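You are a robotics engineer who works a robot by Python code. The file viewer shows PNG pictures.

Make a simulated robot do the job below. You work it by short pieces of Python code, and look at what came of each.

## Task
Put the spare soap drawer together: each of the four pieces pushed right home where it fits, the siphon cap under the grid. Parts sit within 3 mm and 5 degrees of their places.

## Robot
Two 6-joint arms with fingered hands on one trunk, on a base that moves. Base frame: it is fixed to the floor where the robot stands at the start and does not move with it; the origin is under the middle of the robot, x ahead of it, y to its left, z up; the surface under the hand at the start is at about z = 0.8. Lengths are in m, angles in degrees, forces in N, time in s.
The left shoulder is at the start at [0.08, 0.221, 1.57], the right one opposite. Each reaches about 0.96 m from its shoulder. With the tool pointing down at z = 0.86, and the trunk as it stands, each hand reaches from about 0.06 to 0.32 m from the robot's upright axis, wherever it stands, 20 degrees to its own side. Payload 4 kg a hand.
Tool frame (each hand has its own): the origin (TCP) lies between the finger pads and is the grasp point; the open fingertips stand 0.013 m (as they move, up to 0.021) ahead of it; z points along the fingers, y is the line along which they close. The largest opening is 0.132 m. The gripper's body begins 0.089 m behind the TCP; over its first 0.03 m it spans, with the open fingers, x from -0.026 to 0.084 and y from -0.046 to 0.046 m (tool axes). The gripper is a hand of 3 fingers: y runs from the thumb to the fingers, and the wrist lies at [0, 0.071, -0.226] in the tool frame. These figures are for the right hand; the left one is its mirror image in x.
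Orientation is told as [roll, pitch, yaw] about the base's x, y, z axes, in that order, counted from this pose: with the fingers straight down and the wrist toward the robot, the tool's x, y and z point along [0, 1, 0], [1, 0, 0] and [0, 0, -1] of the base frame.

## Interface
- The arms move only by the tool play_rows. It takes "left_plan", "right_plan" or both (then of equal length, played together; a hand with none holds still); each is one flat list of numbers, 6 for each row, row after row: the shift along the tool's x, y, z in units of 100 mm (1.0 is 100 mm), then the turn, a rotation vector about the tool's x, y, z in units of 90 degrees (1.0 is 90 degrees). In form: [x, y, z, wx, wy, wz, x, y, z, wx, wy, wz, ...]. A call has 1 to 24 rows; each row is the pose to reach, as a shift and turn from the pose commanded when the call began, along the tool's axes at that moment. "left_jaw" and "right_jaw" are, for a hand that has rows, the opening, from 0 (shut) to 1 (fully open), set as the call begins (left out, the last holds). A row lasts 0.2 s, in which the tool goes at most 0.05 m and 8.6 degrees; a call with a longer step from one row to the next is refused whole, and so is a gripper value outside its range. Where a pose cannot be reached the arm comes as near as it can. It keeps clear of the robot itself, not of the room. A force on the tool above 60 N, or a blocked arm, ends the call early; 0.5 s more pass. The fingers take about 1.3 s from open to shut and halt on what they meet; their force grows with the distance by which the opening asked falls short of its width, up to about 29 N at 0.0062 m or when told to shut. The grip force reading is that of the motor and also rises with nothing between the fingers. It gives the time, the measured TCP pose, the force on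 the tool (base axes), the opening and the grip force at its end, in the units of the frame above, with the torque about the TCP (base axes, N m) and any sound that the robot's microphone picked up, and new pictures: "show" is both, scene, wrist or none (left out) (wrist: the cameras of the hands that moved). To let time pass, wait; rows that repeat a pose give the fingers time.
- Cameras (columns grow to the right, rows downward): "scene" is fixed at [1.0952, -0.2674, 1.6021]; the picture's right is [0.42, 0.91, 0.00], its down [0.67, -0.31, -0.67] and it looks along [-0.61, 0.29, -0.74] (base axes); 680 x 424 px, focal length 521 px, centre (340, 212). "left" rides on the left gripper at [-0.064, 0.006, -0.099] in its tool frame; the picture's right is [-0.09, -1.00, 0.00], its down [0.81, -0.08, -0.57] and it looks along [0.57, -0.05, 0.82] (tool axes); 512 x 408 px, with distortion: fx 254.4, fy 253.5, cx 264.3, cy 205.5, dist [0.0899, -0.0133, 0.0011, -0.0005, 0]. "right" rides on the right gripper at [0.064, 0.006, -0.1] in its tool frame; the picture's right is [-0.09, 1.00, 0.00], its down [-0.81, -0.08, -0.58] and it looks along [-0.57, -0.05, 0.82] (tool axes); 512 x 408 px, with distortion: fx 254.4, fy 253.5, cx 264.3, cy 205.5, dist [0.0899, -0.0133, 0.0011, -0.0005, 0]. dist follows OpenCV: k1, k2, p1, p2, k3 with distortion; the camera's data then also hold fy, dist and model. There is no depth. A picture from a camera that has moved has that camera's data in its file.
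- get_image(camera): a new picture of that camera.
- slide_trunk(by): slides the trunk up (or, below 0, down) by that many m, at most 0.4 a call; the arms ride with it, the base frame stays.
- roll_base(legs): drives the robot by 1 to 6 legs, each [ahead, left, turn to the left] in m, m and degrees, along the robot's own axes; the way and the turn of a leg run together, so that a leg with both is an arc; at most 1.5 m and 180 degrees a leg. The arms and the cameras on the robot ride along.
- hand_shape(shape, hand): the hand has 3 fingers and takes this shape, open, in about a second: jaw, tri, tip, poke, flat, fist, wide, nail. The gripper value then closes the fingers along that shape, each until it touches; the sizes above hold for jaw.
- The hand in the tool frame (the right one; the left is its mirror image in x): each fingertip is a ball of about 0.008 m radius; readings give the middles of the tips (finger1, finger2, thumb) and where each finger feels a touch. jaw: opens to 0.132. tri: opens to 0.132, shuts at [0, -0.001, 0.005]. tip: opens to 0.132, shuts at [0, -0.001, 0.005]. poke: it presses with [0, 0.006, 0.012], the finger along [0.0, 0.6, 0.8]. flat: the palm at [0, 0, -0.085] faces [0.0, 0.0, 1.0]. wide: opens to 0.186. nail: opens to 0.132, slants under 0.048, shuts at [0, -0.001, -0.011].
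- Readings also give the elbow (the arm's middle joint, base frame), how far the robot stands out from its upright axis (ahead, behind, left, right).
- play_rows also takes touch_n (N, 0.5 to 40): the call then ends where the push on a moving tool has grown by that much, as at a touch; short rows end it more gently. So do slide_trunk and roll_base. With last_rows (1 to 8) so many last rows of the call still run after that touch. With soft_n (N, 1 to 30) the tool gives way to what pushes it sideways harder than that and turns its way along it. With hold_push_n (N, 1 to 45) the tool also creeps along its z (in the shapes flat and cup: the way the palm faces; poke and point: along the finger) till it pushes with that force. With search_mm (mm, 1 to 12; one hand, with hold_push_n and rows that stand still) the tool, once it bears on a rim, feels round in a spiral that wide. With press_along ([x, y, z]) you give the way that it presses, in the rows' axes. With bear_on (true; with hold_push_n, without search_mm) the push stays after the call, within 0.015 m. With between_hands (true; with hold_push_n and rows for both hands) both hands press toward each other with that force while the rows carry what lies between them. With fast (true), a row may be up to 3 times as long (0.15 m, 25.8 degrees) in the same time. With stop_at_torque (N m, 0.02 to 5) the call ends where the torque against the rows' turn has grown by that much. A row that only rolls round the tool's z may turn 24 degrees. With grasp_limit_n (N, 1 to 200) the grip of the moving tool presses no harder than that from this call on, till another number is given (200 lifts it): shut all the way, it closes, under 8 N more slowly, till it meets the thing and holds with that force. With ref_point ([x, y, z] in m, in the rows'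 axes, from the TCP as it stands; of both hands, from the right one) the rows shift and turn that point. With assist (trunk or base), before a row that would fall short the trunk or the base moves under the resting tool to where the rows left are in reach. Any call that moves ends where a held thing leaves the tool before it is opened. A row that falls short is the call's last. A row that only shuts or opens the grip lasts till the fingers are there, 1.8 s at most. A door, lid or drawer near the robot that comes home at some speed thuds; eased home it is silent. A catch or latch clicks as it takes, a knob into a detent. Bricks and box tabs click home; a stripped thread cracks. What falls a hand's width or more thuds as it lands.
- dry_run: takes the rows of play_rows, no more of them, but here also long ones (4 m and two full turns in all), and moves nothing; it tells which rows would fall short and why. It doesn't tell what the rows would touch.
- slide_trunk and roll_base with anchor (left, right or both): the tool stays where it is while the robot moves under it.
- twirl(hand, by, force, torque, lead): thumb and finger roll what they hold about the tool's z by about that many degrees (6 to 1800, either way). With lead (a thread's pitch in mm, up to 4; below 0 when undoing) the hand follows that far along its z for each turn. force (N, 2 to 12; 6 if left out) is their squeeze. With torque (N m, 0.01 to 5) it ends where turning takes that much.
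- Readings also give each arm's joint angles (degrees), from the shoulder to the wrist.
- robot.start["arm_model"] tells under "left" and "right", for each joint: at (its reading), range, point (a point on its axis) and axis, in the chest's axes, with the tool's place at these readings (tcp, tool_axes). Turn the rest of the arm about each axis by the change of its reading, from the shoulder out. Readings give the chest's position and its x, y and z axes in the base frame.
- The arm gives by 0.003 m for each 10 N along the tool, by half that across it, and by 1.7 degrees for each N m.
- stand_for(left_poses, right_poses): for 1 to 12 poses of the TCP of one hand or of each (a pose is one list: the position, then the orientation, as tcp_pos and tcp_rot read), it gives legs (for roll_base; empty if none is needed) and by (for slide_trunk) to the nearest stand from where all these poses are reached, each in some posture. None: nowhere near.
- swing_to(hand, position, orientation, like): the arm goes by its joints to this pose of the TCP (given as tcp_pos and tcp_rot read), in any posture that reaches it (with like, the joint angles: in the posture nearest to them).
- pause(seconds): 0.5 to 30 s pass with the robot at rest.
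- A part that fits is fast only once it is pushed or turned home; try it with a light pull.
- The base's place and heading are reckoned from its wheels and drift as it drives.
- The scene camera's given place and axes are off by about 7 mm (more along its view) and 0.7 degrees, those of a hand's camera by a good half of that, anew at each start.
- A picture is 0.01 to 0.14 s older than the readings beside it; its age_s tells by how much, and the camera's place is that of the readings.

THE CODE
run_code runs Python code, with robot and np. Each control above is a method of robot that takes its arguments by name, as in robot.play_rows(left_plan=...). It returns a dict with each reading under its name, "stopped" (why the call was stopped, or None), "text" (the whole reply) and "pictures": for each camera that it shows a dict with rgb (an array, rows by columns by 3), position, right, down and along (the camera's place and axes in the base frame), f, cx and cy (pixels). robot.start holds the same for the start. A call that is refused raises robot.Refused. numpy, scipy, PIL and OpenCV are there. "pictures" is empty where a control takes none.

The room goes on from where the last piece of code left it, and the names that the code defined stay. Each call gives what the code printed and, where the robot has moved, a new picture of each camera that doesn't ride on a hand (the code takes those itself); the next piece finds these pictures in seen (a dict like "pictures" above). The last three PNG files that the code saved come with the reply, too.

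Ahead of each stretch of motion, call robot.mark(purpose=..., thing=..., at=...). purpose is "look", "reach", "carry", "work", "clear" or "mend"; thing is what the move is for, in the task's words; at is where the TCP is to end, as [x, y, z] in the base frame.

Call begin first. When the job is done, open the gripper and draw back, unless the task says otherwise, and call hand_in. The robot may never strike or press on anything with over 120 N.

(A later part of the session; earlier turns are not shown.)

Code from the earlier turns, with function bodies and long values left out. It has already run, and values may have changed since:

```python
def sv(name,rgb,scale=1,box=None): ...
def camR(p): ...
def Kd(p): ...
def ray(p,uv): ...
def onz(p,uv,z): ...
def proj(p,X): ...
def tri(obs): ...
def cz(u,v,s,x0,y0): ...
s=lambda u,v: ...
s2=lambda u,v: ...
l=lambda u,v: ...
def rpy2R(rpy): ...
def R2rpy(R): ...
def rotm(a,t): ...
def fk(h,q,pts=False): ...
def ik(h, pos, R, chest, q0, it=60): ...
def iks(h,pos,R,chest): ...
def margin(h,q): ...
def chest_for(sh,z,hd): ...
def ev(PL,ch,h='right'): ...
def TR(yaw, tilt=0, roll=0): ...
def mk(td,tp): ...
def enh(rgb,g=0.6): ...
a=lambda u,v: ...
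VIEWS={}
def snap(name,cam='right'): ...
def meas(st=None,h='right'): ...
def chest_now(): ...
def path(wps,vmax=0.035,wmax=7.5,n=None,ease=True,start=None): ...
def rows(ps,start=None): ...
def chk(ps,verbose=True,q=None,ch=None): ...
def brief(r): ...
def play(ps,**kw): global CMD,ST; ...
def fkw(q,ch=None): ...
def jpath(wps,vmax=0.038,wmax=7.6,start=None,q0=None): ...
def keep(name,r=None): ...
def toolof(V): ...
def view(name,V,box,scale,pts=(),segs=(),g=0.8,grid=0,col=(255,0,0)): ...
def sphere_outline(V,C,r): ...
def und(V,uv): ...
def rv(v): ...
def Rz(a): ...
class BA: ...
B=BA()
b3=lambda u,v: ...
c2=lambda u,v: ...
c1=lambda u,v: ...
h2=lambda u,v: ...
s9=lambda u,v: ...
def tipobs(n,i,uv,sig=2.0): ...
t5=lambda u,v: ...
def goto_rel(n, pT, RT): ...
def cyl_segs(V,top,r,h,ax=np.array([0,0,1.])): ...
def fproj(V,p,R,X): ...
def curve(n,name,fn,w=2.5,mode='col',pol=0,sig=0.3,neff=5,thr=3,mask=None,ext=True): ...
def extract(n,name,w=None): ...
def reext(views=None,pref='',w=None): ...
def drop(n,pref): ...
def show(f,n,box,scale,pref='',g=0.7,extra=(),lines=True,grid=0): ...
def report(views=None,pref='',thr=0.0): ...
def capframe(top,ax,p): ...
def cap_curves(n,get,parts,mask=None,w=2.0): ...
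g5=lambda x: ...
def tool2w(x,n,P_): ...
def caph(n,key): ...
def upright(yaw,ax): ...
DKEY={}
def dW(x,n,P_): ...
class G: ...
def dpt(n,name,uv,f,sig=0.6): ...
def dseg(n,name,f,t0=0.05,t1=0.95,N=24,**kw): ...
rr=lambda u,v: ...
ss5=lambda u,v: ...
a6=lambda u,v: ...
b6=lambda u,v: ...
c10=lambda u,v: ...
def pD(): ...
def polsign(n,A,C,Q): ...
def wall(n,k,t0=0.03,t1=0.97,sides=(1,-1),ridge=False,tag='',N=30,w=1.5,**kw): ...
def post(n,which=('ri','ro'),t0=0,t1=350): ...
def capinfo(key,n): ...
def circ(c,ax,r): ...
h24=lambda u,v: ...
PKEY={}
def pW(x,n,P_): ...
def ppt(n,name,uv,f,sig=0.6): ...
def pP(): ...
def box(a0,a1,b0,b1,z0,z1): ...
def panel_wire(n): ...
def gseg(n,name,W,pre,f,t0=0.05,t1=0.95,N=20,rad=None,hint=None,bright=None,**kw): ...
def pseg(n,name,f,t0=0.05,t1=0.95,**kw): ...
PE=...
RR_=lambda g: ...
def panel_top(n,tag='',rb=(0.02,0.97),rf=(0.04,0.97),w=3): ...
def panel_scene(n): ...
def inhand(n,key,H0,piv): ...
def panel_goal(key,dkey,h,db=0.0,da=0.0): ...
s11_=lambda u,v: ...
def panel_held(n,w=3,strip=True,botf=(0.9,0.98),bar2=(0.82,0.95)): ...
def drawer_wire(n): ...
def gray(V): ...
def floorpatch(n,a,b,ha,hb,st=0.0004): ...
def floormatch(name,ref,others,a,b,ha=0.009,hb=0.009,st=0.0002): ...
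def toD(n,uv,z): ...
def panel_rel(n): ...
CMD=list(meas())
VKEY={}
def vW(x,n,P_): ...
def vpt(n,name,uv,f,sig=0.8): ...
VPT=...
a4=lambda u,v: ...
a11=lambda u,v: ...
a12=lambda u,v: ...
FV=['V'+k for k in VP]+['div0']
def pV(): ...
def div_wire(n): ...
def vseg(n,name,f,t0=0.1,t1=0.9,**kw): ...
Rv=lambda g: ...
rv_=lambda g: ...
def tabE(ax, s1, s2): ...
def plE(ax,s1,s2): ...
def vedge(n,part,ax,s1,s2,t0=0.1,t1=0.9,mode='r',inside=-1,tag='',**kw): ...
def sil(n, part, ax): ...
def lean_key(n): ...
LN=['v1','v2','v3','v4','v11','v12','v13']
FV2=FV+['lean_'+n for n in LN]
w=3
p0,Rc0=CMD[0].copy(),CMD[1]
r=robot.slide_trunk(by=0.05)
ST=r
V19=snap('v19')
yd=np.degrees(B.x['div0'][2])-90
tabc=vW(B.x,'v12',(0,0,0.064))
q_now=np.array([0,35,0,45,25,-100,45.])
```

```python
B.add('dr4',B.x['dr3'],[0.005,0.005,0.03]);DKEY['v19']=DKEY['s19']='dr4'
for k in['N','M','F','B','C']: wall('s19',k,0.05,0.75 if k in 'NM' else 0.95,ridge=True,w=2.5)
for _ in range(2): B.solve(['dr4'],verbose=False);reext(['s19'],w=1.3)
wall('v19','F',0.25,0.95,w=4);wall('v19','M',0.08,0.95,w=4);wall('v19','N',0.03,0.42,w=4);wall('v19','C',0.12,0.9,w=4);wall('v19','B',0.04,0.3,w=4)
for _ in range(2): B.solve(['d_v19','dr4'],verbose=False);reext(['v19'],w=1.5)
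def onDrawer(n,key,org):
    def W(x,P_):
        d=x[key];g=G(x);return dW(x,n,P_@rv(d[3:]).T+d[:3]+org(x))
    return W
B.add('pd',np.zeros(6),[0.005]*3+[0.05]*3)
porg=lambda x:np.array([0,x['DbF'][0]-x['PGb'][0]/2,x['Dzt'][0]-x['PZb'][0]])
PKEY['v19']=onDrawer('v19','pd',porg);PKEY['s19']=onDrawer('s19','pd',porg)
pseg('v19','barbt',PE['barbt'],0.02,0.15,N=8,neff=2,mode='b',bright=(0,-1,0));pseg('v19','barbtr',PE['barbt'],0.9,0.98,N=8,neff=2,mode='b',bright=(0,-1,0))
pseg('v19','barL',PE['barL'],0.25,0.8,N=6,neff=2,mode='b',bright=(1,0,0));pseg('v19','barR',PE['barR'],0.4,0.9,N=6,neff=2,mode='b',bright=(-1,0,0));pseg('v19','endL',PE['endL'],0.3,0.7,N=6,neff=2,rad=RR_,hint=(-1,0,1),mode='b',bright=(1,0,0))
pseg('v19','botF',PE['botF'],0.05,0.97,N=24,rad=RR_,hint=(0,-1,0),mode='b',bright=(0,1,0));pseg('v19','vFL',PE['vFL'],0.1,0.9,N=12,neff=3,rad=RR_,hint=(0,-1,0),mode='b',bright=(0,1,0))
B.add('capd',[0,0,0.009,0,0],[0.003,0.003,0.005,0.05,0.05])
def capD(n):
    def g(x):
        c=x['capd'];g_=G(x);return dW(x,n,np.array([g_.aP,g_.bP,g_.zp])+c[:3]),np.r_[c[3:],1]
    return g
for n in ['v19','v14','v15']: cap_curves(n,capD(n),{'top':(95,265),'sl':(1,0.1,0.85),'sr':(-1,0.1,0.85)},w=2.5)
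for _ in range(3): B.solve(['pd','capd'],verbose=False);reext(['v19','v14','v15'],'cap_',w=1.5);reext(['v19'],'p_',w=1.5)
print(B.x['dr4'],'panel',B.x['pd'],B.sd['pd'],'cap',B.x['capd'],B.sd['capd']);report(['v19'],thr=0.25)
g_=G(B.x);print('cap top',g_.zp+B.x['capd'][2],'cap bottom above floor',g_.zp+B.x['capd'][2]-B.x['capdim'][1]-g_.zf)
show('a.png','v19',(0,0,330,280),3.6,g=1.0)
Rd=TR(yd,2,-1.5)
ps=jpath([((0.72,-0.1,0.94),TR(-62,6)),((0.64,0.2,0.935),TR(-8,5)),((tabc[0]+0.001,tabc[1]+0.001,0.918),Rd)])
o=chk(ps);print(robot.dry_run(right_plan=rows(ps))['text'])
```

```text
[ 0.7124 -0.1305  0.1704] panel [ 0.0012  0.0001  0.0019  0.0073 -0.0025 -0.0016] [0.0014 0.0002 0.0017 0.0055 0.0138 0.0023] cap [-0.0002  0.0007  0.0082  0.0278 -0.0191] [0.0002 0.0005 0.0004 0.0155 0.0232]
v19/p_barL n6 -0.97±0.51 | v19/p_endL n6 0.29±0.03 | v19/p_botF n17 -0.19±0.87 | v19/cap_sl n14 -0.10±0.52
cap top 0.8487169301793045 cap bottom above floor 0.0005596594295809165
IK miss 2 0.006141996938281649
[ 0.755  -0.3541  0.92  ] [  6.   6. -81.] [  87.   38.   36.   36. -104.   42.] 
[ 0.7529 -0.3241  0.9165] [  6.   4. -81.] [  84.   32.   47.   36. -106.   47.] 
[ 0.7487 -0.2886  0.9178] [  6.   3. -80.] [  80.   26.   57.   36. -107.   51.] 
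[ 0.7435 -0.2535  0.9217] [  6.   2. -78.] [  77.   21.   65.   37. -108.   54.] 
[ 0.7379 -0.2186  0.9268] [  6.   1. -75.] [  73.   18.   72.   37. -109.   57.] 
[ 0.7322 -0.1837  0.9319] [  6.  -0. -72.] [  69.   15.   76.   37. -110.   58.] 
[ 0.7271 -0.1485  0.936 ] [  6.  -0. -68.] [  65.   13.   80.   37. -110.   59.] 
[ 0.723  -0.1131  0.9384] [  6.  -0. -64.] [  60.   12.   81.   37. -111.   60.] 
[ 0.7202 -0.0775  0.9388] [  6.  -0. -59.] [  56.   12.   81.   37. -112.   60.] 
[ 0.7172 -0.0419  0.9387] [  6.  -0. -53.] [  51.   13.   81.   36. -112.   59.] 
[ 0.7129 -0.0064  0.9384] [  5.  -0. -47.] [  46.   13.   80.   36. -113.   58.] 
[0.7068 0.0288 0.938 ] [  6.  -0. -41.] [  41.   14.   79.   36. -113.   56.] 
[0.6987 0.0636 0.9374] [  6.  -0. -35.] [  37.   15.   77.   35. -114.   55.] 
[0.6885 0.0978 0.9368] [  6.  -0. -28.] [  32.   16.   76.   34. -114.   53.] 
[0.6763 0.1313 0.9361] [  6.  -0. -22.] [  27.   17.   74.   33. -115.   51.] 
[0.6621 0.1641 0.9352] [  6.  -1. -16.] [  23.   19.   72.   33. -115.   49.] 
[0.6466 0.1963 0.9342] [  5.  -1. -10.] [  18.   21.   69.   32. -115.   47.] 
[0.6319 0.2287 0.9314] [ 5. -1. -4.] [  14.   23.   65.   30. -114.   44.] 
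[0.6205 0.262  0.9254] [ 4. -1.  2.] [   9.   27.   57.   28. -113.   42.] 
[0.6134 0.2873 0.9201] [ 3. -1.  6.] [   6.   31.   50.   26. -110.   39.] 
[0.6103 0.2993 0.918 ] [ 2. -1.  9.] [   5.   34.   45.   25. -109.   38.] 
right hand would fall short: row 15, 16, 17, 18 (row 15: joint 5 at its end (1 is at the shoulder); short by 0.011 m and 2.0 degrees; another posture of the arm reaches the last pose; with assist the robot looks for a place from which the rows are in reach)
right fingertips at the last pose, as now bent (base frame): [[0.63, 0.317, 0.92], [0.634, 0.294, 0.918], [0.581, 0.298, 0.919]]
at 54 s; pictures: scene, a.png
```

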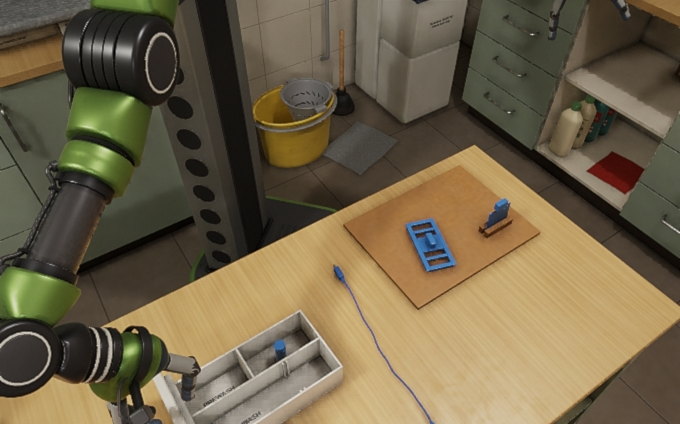

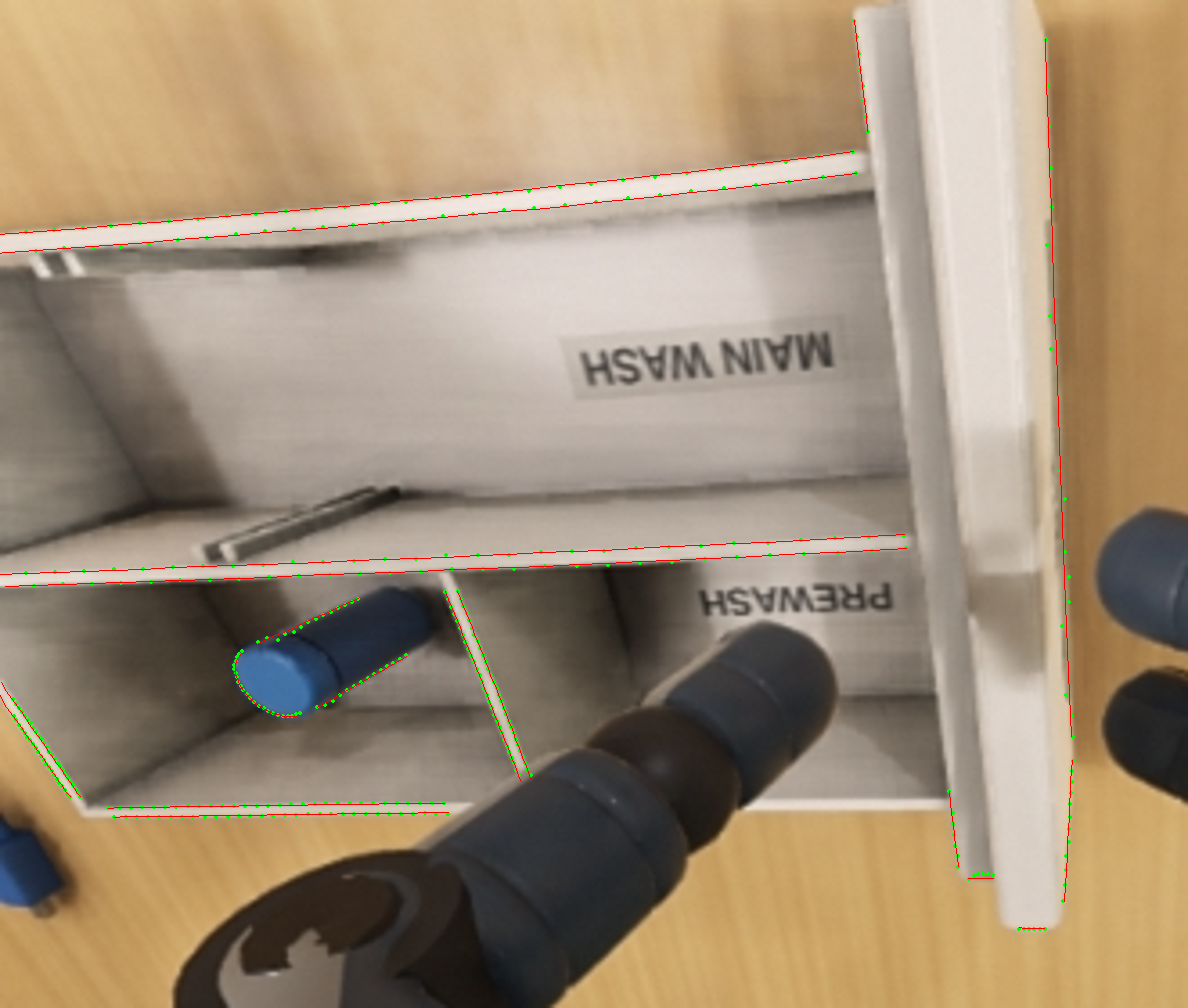

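```python
ps=jpath([((0.745,-0.12,0.925),TR(-62,6,-1)),((0.67,0.18,0.922),TR(-12,5,-4)),((tabc[0]+0.001,tabc[1]+0.001,0.918),Rd)])
o=chk(ps,False);print(max(e for q,e in o),min(q[5] for q,e in o),min(p[2] for p,R in ps),len(ps))
t=robot.dry_run(right_plan=rows(ps))['text'];print(t)
if t.startswith('every'):
    robot.mark(purpose='reach',thing='divider',at=[float(tabc[0]),float(tabc[1]),0.879])
    r=play(ps,right_jaw=0.24)
    V20=snap('v20');B.addview('v20');VIEWS['s20']=robot.get_image(camera='scene')['pictures']['scene']
    B.add('lean_v20',0,0.03);VKEY['v20']=lean_key('v20');print(ST['right_fingertips'],CMD[0])
    sv('a.png',enh(V20['rgb'],0.8),2.4)
    show('b.png','v20',(220,100,320,230),9,extra=div_wire('v20'))
    view('c.png',VIEWS['s20'],(140,300,360,424),5.5)
```

```text
0.00016961495997763987 -111.17384620381812 0.913676738589764 21
every row is in reach
right fingertips at the last pose, as now bent (base frame): [[0.63, 0.317, 0.92], [0.634, 0.294, 0.918], [0.581, 0.298, 0.919]]
{'stopped': None, 'time_s': 59.0, 'right_tcp_pos': [0.6093, 0.3013, 0.9207], 'right_tcp_rot': [2.1, -1.2, 8.5], 'right_wrist_force': [-0.7, -1.2, 0.2], 'right_moment': [-0.03, 0.01, 0.0], 'right_finger_gap': 0.0319, 'right_gripper_force': 0.1, 'right_joint angles': [4.6, 32.1, 0.0, 49.7, 25.6, -111.3, 39.3]}
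{"right joints allow a turn about the tool's z of": [130.0, -30.0]}
[[0.0118, 0.0239, 0.0039], [-0.0126, 0.0234, 0.0048], [0.0003, -0.0249, 0.004]] [0.6103 0.2993 0.918 ]
at 59 s; pictures: scene, a.png, b.png, c.png
```

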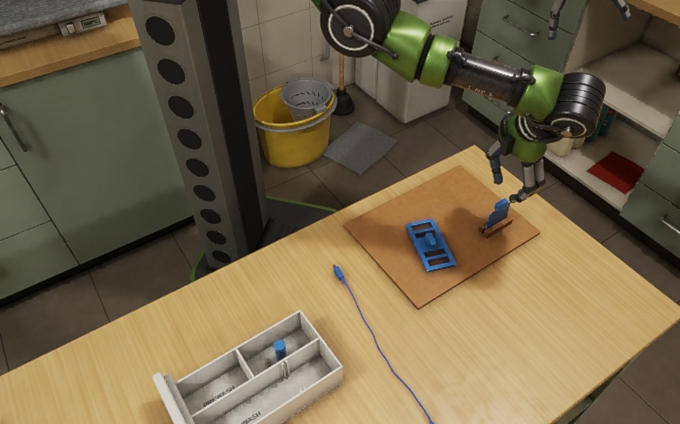

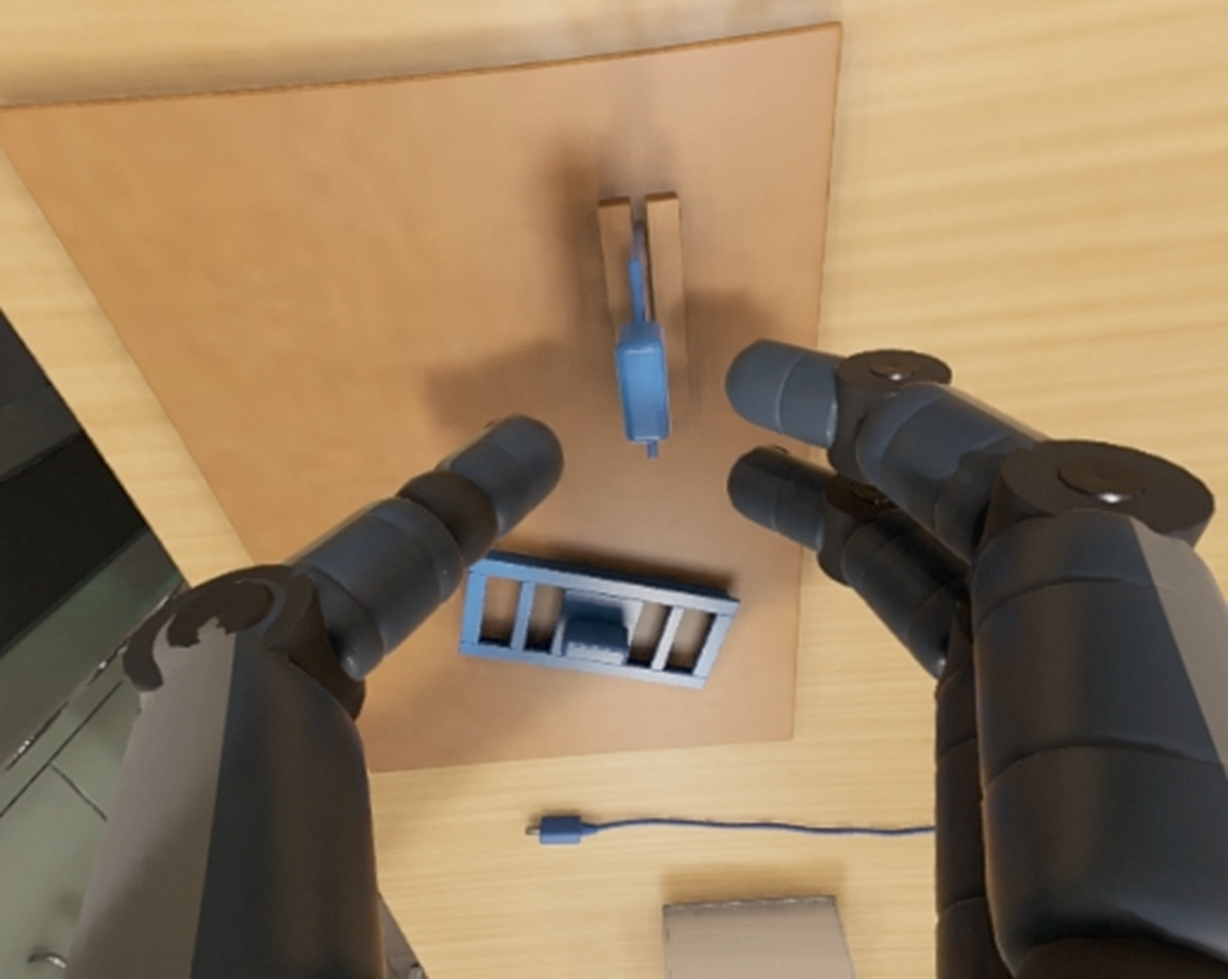

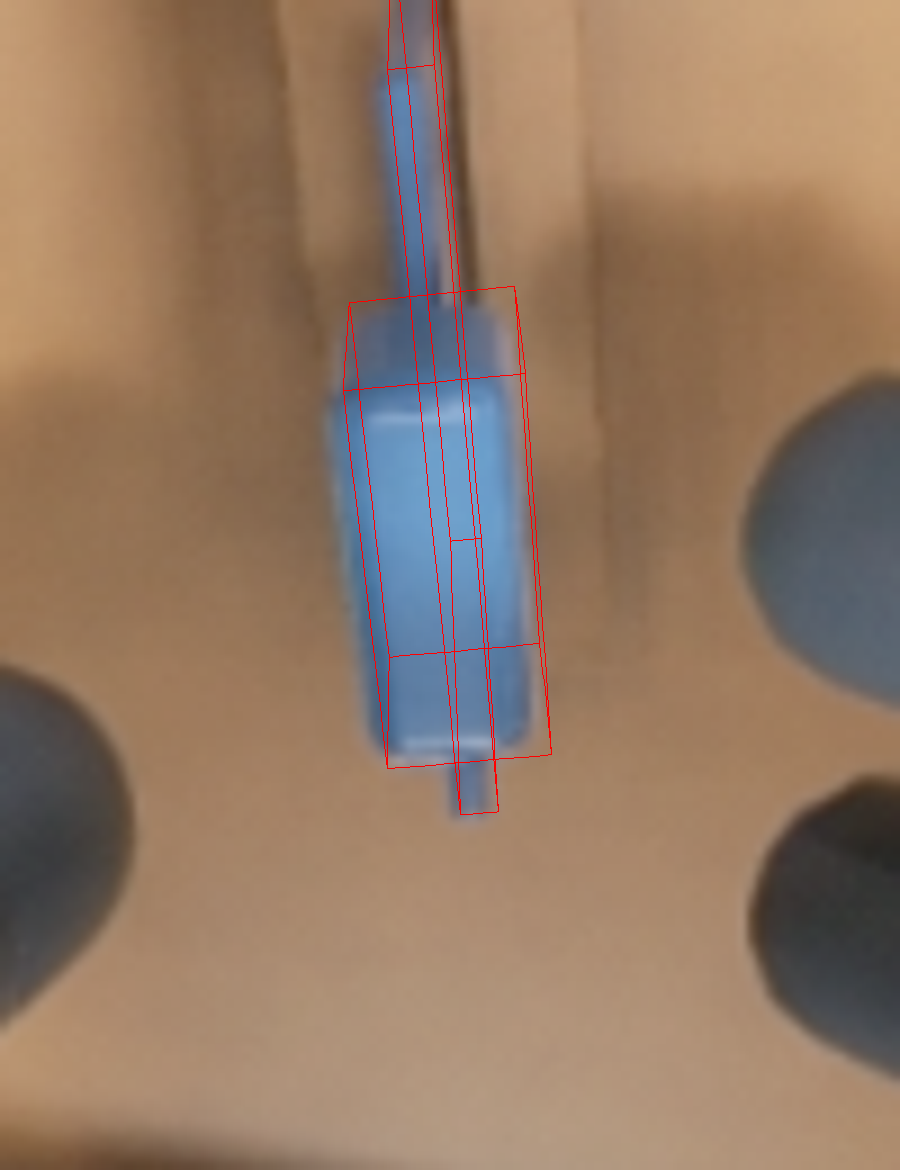

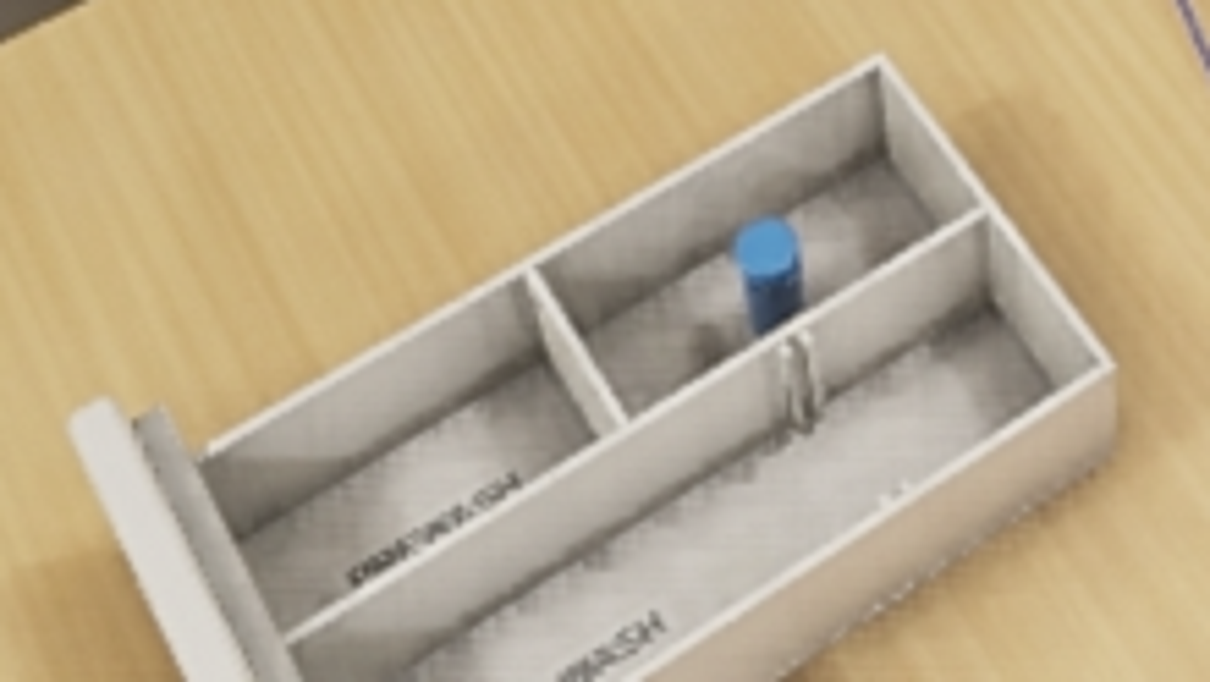

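```python
b20=lambda u,v:cz(u,v,9,220,100)
for k,uv in dict(m2=(841,27),m3=(792,739),Ato=(679,198),Ati=(647,202),Bti=(630,203),Bto=(597,209)).items(): B.point('v20',k,h24(*uv),0.8)
vpt('v20','tP',b20(402,72),VPT['tP'],0.7);vpt('v20','tM',b20(470,820),VPT['tM'],0.7)
B.solve(['d_v20','lean_v20'])
def div_top(n,w=2,ends=True):
    vedge(n,'T',0,1,1,w=w);vedge(n,'T',0,-1,1,w=w)
    vedge(n,'P',0,1,1,0.78,0.96,w=w,N=8,neff=2);vedge(n,'P',0,-1,1,0.78,0.96,w=w,N=8,neff=2)
    if ends:
        vedge(n,'T',1,-1,1,-0.1,0.15,w=w,N=4,neff=1);vedge(n,'T',1,-1,1,0.9,1.1,w=w,N=4,neff=1,tag='b');vedge(n,'T',1,1,-1,-0.1,0.15,w=w,N=4,neff=1);vedge(n,'T',1,1,-1,0.9,1.1,w=w,N=4,neff=1,tag='b')
div_top('v20')
for _ in range(2): B.solve(['d_v20','lean_v20'],verbose=False);reext(['v20'],w=1.5)
B.solve(it=3);pV();print(B.x['lean_v20'],B.x['d_v20'],B.x['mount']);report(['v20'])
tabc=vW(B.x,'v20',(0,0,0.064));yd=np.degrees(B.x['div0'][2])-90;Rd=TR(yd,2,-1.0)
tgt=tabc-Rd@np.array([-0.0002,-0.0005,0.0046]);g=goto_rel('v20',tgt,Rd);print(tabc,tgt,g[0])
ps=path([g],vmax=0.018)
r=play(ps,right_jaw=0.19)
V21=snap('v21');B.addview('v21');B.add('lean_v21',B.x['lean_v20'],0.02);VKEY['v21']=lean_key('v21');print(ST['right_fingertips'])
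sv('a.png',enh(V21['rgb'],0.8),2.4)
show('b.png','v21',(210,100,330,240),8,extra=div_wire('v21'))
```

```text
rms 1.025315510863179 it 5
rms 0.478221358579857 it 2
{'W': 28.0, 'H': 54.5, 't': 3.1, 'Lt': 13.4, 'Tt': 5.7, 'Z0': 55.2, 'Z1': 72.6, 'R': 2.1, 'r': 0.6} [ 0.6117  0.2986  1.7248 -0.0182 -0.0009] [98.8218 -1.0427 -0.0518]
[-0.0157] [-0.0002  0.0006  0.0009  0.0006 -0.      0.0008] [-0.002  -0.0023  0.0006  0.0024 -0.0036  0.002 ]
v20/v_T0+1+1 n12 -0.17±0.13 | v20/v_T0-1+1 n12 0.11±0.23 | v20/v_P0+1+1 n8 0.21±0.18 | v20/v_P0-1+1 n8 0.01±0.14 | v20/v_T1-1+1 n3 -0.15±0.64 | v20/v_T1-1+1b n4 -0.10±0.16 | v20/v_T1+1-1 n4 0.50±0.84 | v20/v_T1+1-1b n4 0.13±0.40
[0.6095 0.2982 0.8744] [0.6099 0.2983 0.879 ] [0.6116 0.2951 0.875 ]
{'stopped': None, 'time_s': 60.3, 'right_tcp_pos': [0.6091, 0.2976, 0.8805], 'right_tcp_rot': [2.2, -1.0, 9.0], 'right_wrist_force': [0.0, 0.2, -0.1], 'right_moment': [0.0, 0.03, 0.0], 'right_finger_gap': 0.0251, 'right_gripper_force': 0.1, 'right_joint angles': [4.9, 35.5, 0.0, 36.2, 23.9, -102.6, 34.2]}
{"right joints allow a turn about the tool's z of": [130.0, -210.0]}
[[0.0121, 0.0211, 0.0053], [-0.0123, 0.0212, 0.0047], [0.0, -0.0211, 0.0031]]
at 60 s; pictures: scene, a.png, b.png
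```

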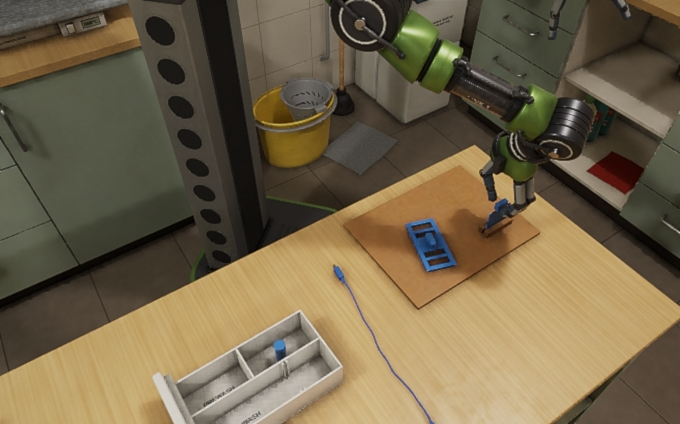

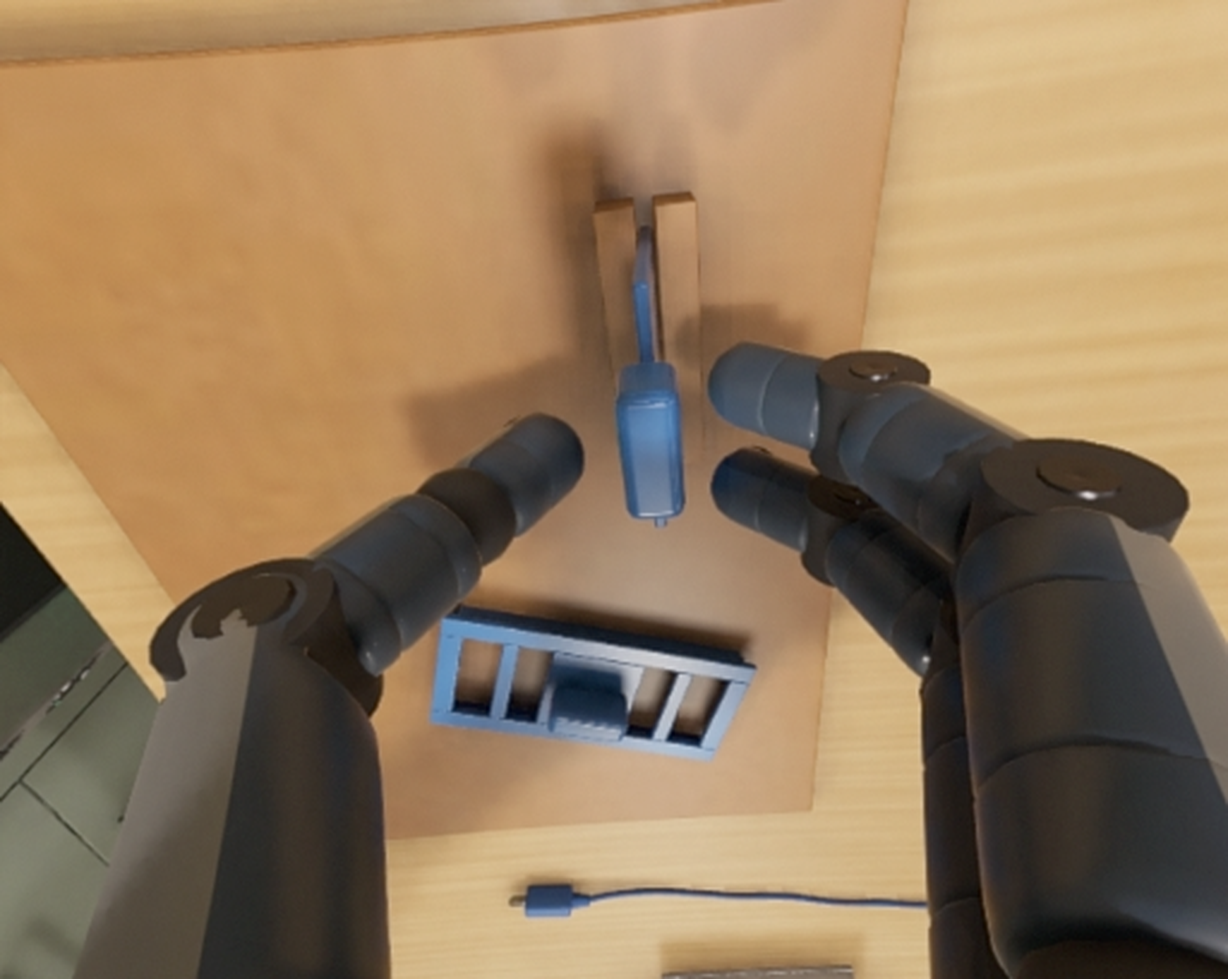

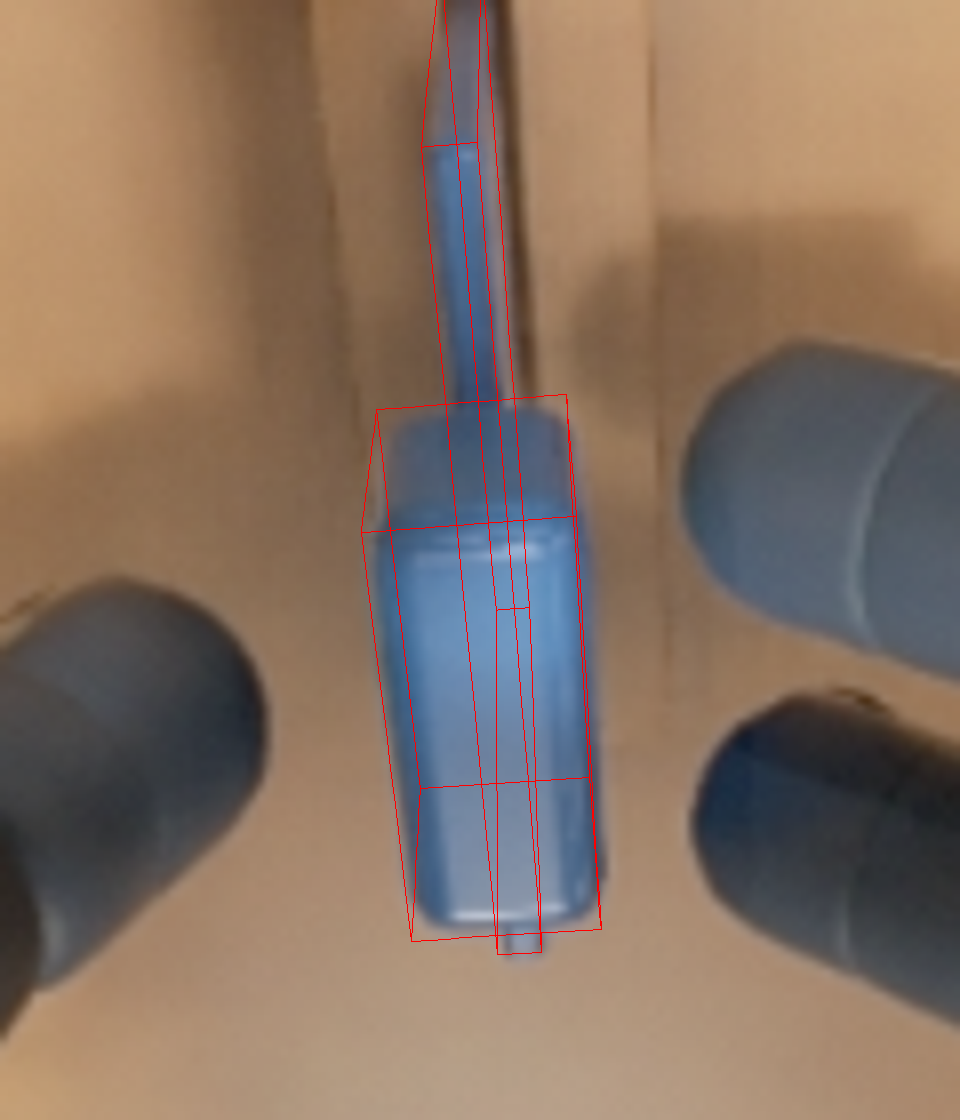

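```python
b21=lambda u,v:cz(u,v,8,210,100)
for k,uv in dict(m3=(812,810),Ato=(696,199),Ati=(654,204),Bti=(634,205),Bto=(593,212)).items(): B.point('v21',k,h24(*uv),0.8)
vpt('v21','tP',b21(459,148),VPT['tP'],0.7);vpt('v21','tM',b21(524,958),VPT['tM'],0.7)
B.solve(['d_v21','lean_v21'],verbose=False);div_top('v21')
for _ in range(2): B.solve(['d_v21','lean_v21'],verbose=False);reext(['v21'],w=1.5)
p,R=B.toolpose('v21');tabc=vW(B.x,'v21',(0,0,0.064));off=R.T@(tabc-p);print(off,B.x['lean_v21'],B.x['d_v21']);report(['v21'])
d=R@(off-np.array([-0.0002,-0.0003,0.0046]));print(d)
g=(CMD[0]+d,CMD[1])
r=play([g,g],right_jaw=0.0)
V22=snap('v22');B.addview('v22');print(ST['right_fingertips']);VKEY['v22']=VKEY['v21']
show('b.png','v22',(210,80,330,240),7,extra=div_wire('v22'))
```

```text
[0.0007 0.0009 0.0052] [-0.0162] [-0.0003 -0.0003 -0.001  -0.0018 -0.0003  0.0003]
v21/v_T0+1+1 n12 0.32±0.12 | v21/v_T0-1+1 n12 -0.32±0.13 | v21/v_P0+1+1 n8 -0.22±0.18 | v21/v_P0-1+1 n8 0.28±0.07 | v21/v_T1-1+1 n4 -0.03±0.40 | v21/v_T1-1+1b n4 -0.06±0.31 | v21/v_T1+1-1 n4 0.02±0.30 | v21/v_T1+1-1b n4 0.10±0.24
[ 0.0011  0.0011 -0.0005]
{'stopped': None, 'time_s': 61.3, 'right_tcp_pos': [0.6106, 0.2977, 0.8798], 'right_tcp_rot': [2.1, -1.1, 9.0], 'right_wrist_force': [0.9, -0.1, -0.4], 'right_moment': [0.0, 0.0, 0.02], 'right_finger_gap': 0.0067, 'right_gripper_force': 28.4, 'right_joint angles': [5.0, 36.0, 0.0, 35.3, 23.9, -102.2, 34.0]}
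{'right_touch': [[0.0126, 0.0061, 0.0061], [-0.0105, 0.0053, 0.0055], [-0.0007, -0.0062, 0.0041]], "right joints allow a turn about the tool's z of": [130.0, -210.0]}
[[0.0124, 0.012, 0.0047], [-0.0121, 0.0121, 0.0053], [-0.0004, -0.0131, 0.0046]]
at 61 s; pictures: scene, b.png
```

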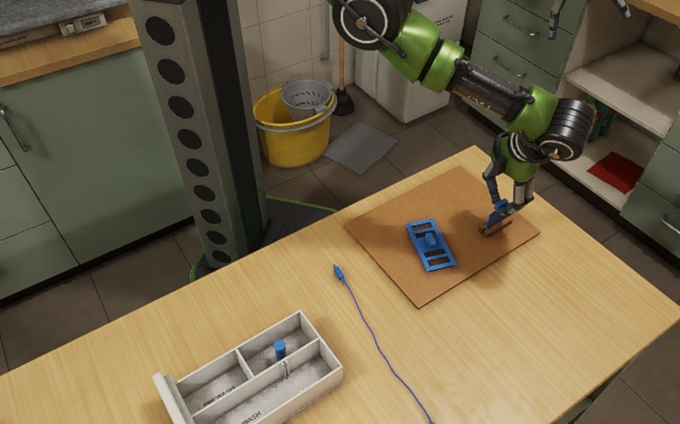

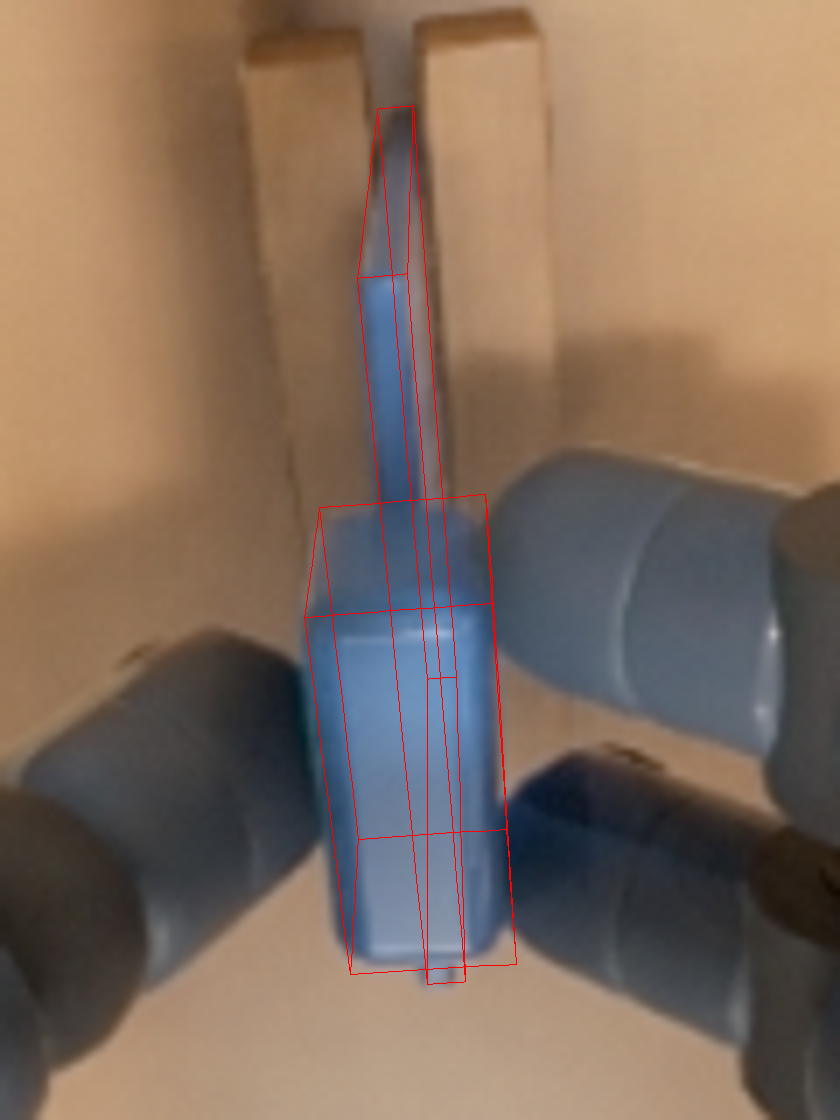

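```python
DKEY['s20']='dr4'
for k in['N','M','F','B','C']: wall('s20',k,0.05,0.9 if k in 'NM' else 0.95,ridge=True,w=1.5)
B.solve(['dr4','d_v19'],verbose=False);print(B.x['dr4'])
p22,R22=B.toolpose('v22');Q=vW(B.x,'v21',np.vstack([np.zeros(3),np.eye(3)]))
VH0=(R22.T@(Q[0]-p22),R22.T@(Q[1:]-Q[0]).T);VPIV=np.array([0,0,0.064]);print(VH0)
B.add('vh22',np.zeros(6),[0.002]*3+[0.05]*3)
def held_goal(H0,piv,key,o,Q):
    dd=B.x[key];Qh=rv(dd[3:]);Ht=H0[0]+H0[1]@(piv+dd[:3]-Qh@piv);HR=H0[1]@Qh
    RT=Q@HR.T;return o-RT@Ht,RT
def div_goal(key,dkey,h,da=0,db=0):
    g_=G(B.x);d=B.x[dkey];Q=Rz(d[2]);return held_goal(VH0,VPIV,key,Q@np.array([g_.aF/2+da,g_.bS+db,g_.zt+h])+[d[0],d[1],0],Q)
pg,Rg=div_goal('vh22','dr4',0.012);print(pg,R2rpy(Rg))
g=(pg+[0.001,0.0,-0.001],Rg);p0=CMD[0].copy()
lift=[(p0+[0,0,0.008],CMD[1]),(p0+[0,0,0.02],CMD[1])]
qs=chk(lift,False)[-1][0]
rest=jpath([(p0+[0.012,-0.03,0.045],TR(-2,2,-2)),((0.68,0.13,0.932),TR(-32,3,-4)),((0.745,-0.08,0.942),TR(-72,3,-2)),g],start=lift[-1],q0=qs)
ps=lift+rest
o=chk(ps);t=robot.dry_run(right_plan=rows(ps))['text'];print(t)
```

```text
[ 0.7123 -0.1303  0.1702]
(array([-0.0023,  0.0009,  0.0694]), array([[ 0.9993,  0.0022,  0.0361],
       [ 0.0028, -0.9999, -0.015 ],
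       [ 0.0361,  0.0151, -0.9992]]))
[ 0.7535 -0.1929  0.9393] [  2.0685   0.8578 -80.0906]
[0.6127 0.2962 0.8825] [ 2. -1.  9.] [   5.   38.   31.   23. -100.   33.] 
[0.6127 0.2962 0.8945] [ 2. -1.  9.] [   5.   36.   37.   24. -104.   35.] 
[0.6133 0.2903 0.9065] [ 2. -1.  6.] [   6.   33.   44.   25. -107.   39.] 
[0.6216 0.2715 0.9174] [ 2. -2. -0.] [   8.   29.   53.   27. -110.   44.] 
[0.6341 0.2478 0.9225] [ 2. -3. -7.] [  11.   25.   60.   29. -110.   49.] 
[0.6473 0.2163 0.925 ] [  3.  -4. -14.] [  15.   22.   66.   30. -110.   53.] 
[0.6593 0.1831 0.9274] [  3.  -4. -21.] [  19.   19.   71.   31. -109.   56.] 
[0.6712 0.15   0.9302] [  3.  -4. -28.] [  24.   17.   75.   32. -109.   59.] 
[0.6861 0.118  0.9331] [  3.  -4. -35.] [  28.   16.   76.   33. -109.   62.] 
[0.7012 0.0862 0.9356] [  3.  -4. -42.] [  33.   16.   77.   34. -108.   64.] 
[0.7149 0.0536 0.9377] [  3.  -3. -49.] [  37.   15.   78.   35. -107.   67.] 
[0.7265 0.0203 0.9394] [  3.  -3. -56.] [  42.   15.   78.   35. -106.   69.] 
[ 0.7356 -0.0138  0.9407] [  3.  -3. -62.] [  47.   15.   79.   36. -106.   71.] 
[ 0.742  -0.0486  0.9416] [  3.  -2. -68.] [  51.   15.   79.   37. -105.   72.] 
[ 0.7452 -0.0838  0.942 ] [  3.  -2. -73.] [  56.   15.   79.   37. -105.   72.] 
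[ 0.7486 -0.119   0.9413] [  3.  -1. -76.] [  60.   16.   77.   37. -105.   71.] 
[ 0.7526 -0.1541  0.9397] [  2.  -0. -78.] [  64.   18.   74.   37. -106.   69.] 
[ 0.7543 -0.1805  0.9387] [  2.   0. -80.] [  68.   20.   71.   38. -107.   67.] 
[ 0.7545 -0.1929  0.9383] [  2.   1. -80.] [  69.   21.   70.   38. -107.   66.] 
every row is in reach
right fingertips at the last pose, as now bent (base frame): [[0.766, -0.2, 0.935], [0.743, -0.204, 0.933], [0.75, -0.178, 0.936]]
at 61 s; pictures: scene
```

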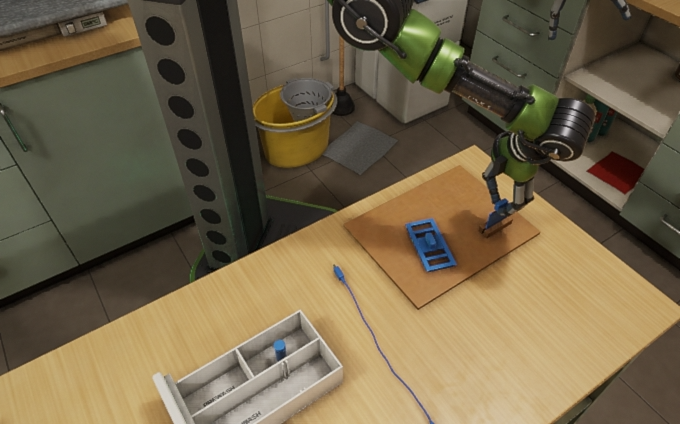

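```python
robot.mark(purpose='carry',thing='divider',at=[0.7535,-0.193,0.873])
r=play(ps)
V23=snap('v23');B.addview('v23');VIEWS['s23']=robot.get_image(camera='scene')['pictures']['scene'];print(ST['right_fingertips'],CMD[0])
DKEY['v23']=DKEY['s23']='dr4'
B.add('vh23',np.zeros(6),[0.002]*3+[0.05]*3);VKEY['v23']=VKEY['s23']=inhand('v23','vh23',VH0,VPIV)
sv('a.png',enh(V23['rgb'],1.0),2.4)
view('b.png',V23,(210,30,330,240),5.5,g=0.9,grid=20)
view('c.png',VIEWS['s23'],(255,325,345,424),10)
```

```text
{'stopped': None, 'time_s': 65.7, 'right_tcp_pos': [0.752, -0.1925, 0.9398], 'right_tcp_rot': [1.8, 1.3, -79.9], 'right_wrist_force': [0.1, 0.1, -1.3], 'right_moment': [-0.01, -0.01, 0.03], 'right_finger_gap': 0.0084, 'right_gripper_force': 29.0, 'right_joint angles': [69.4, 19.9, 0.0, 71.3, 38.3, -108.4, 66.9]}
{'right_touch': [[0.0113, 0.0072, 0.0042], [-0.0107, 0.0054, 0.005], [0.0, -0.0041, 0.0029]], "right joints allow a turn about the tool's z of": [100.0, -10.0]}
[[0.0124, 0.012, 0.0047], [-0.0122, 0.0113, 0.0049], [-0.0002, -0.0115, 0.0032]] [ 0.7545 -0.1929  0.9383]
at 66 s; pictures: scene, a.png, b.png, c.png
```

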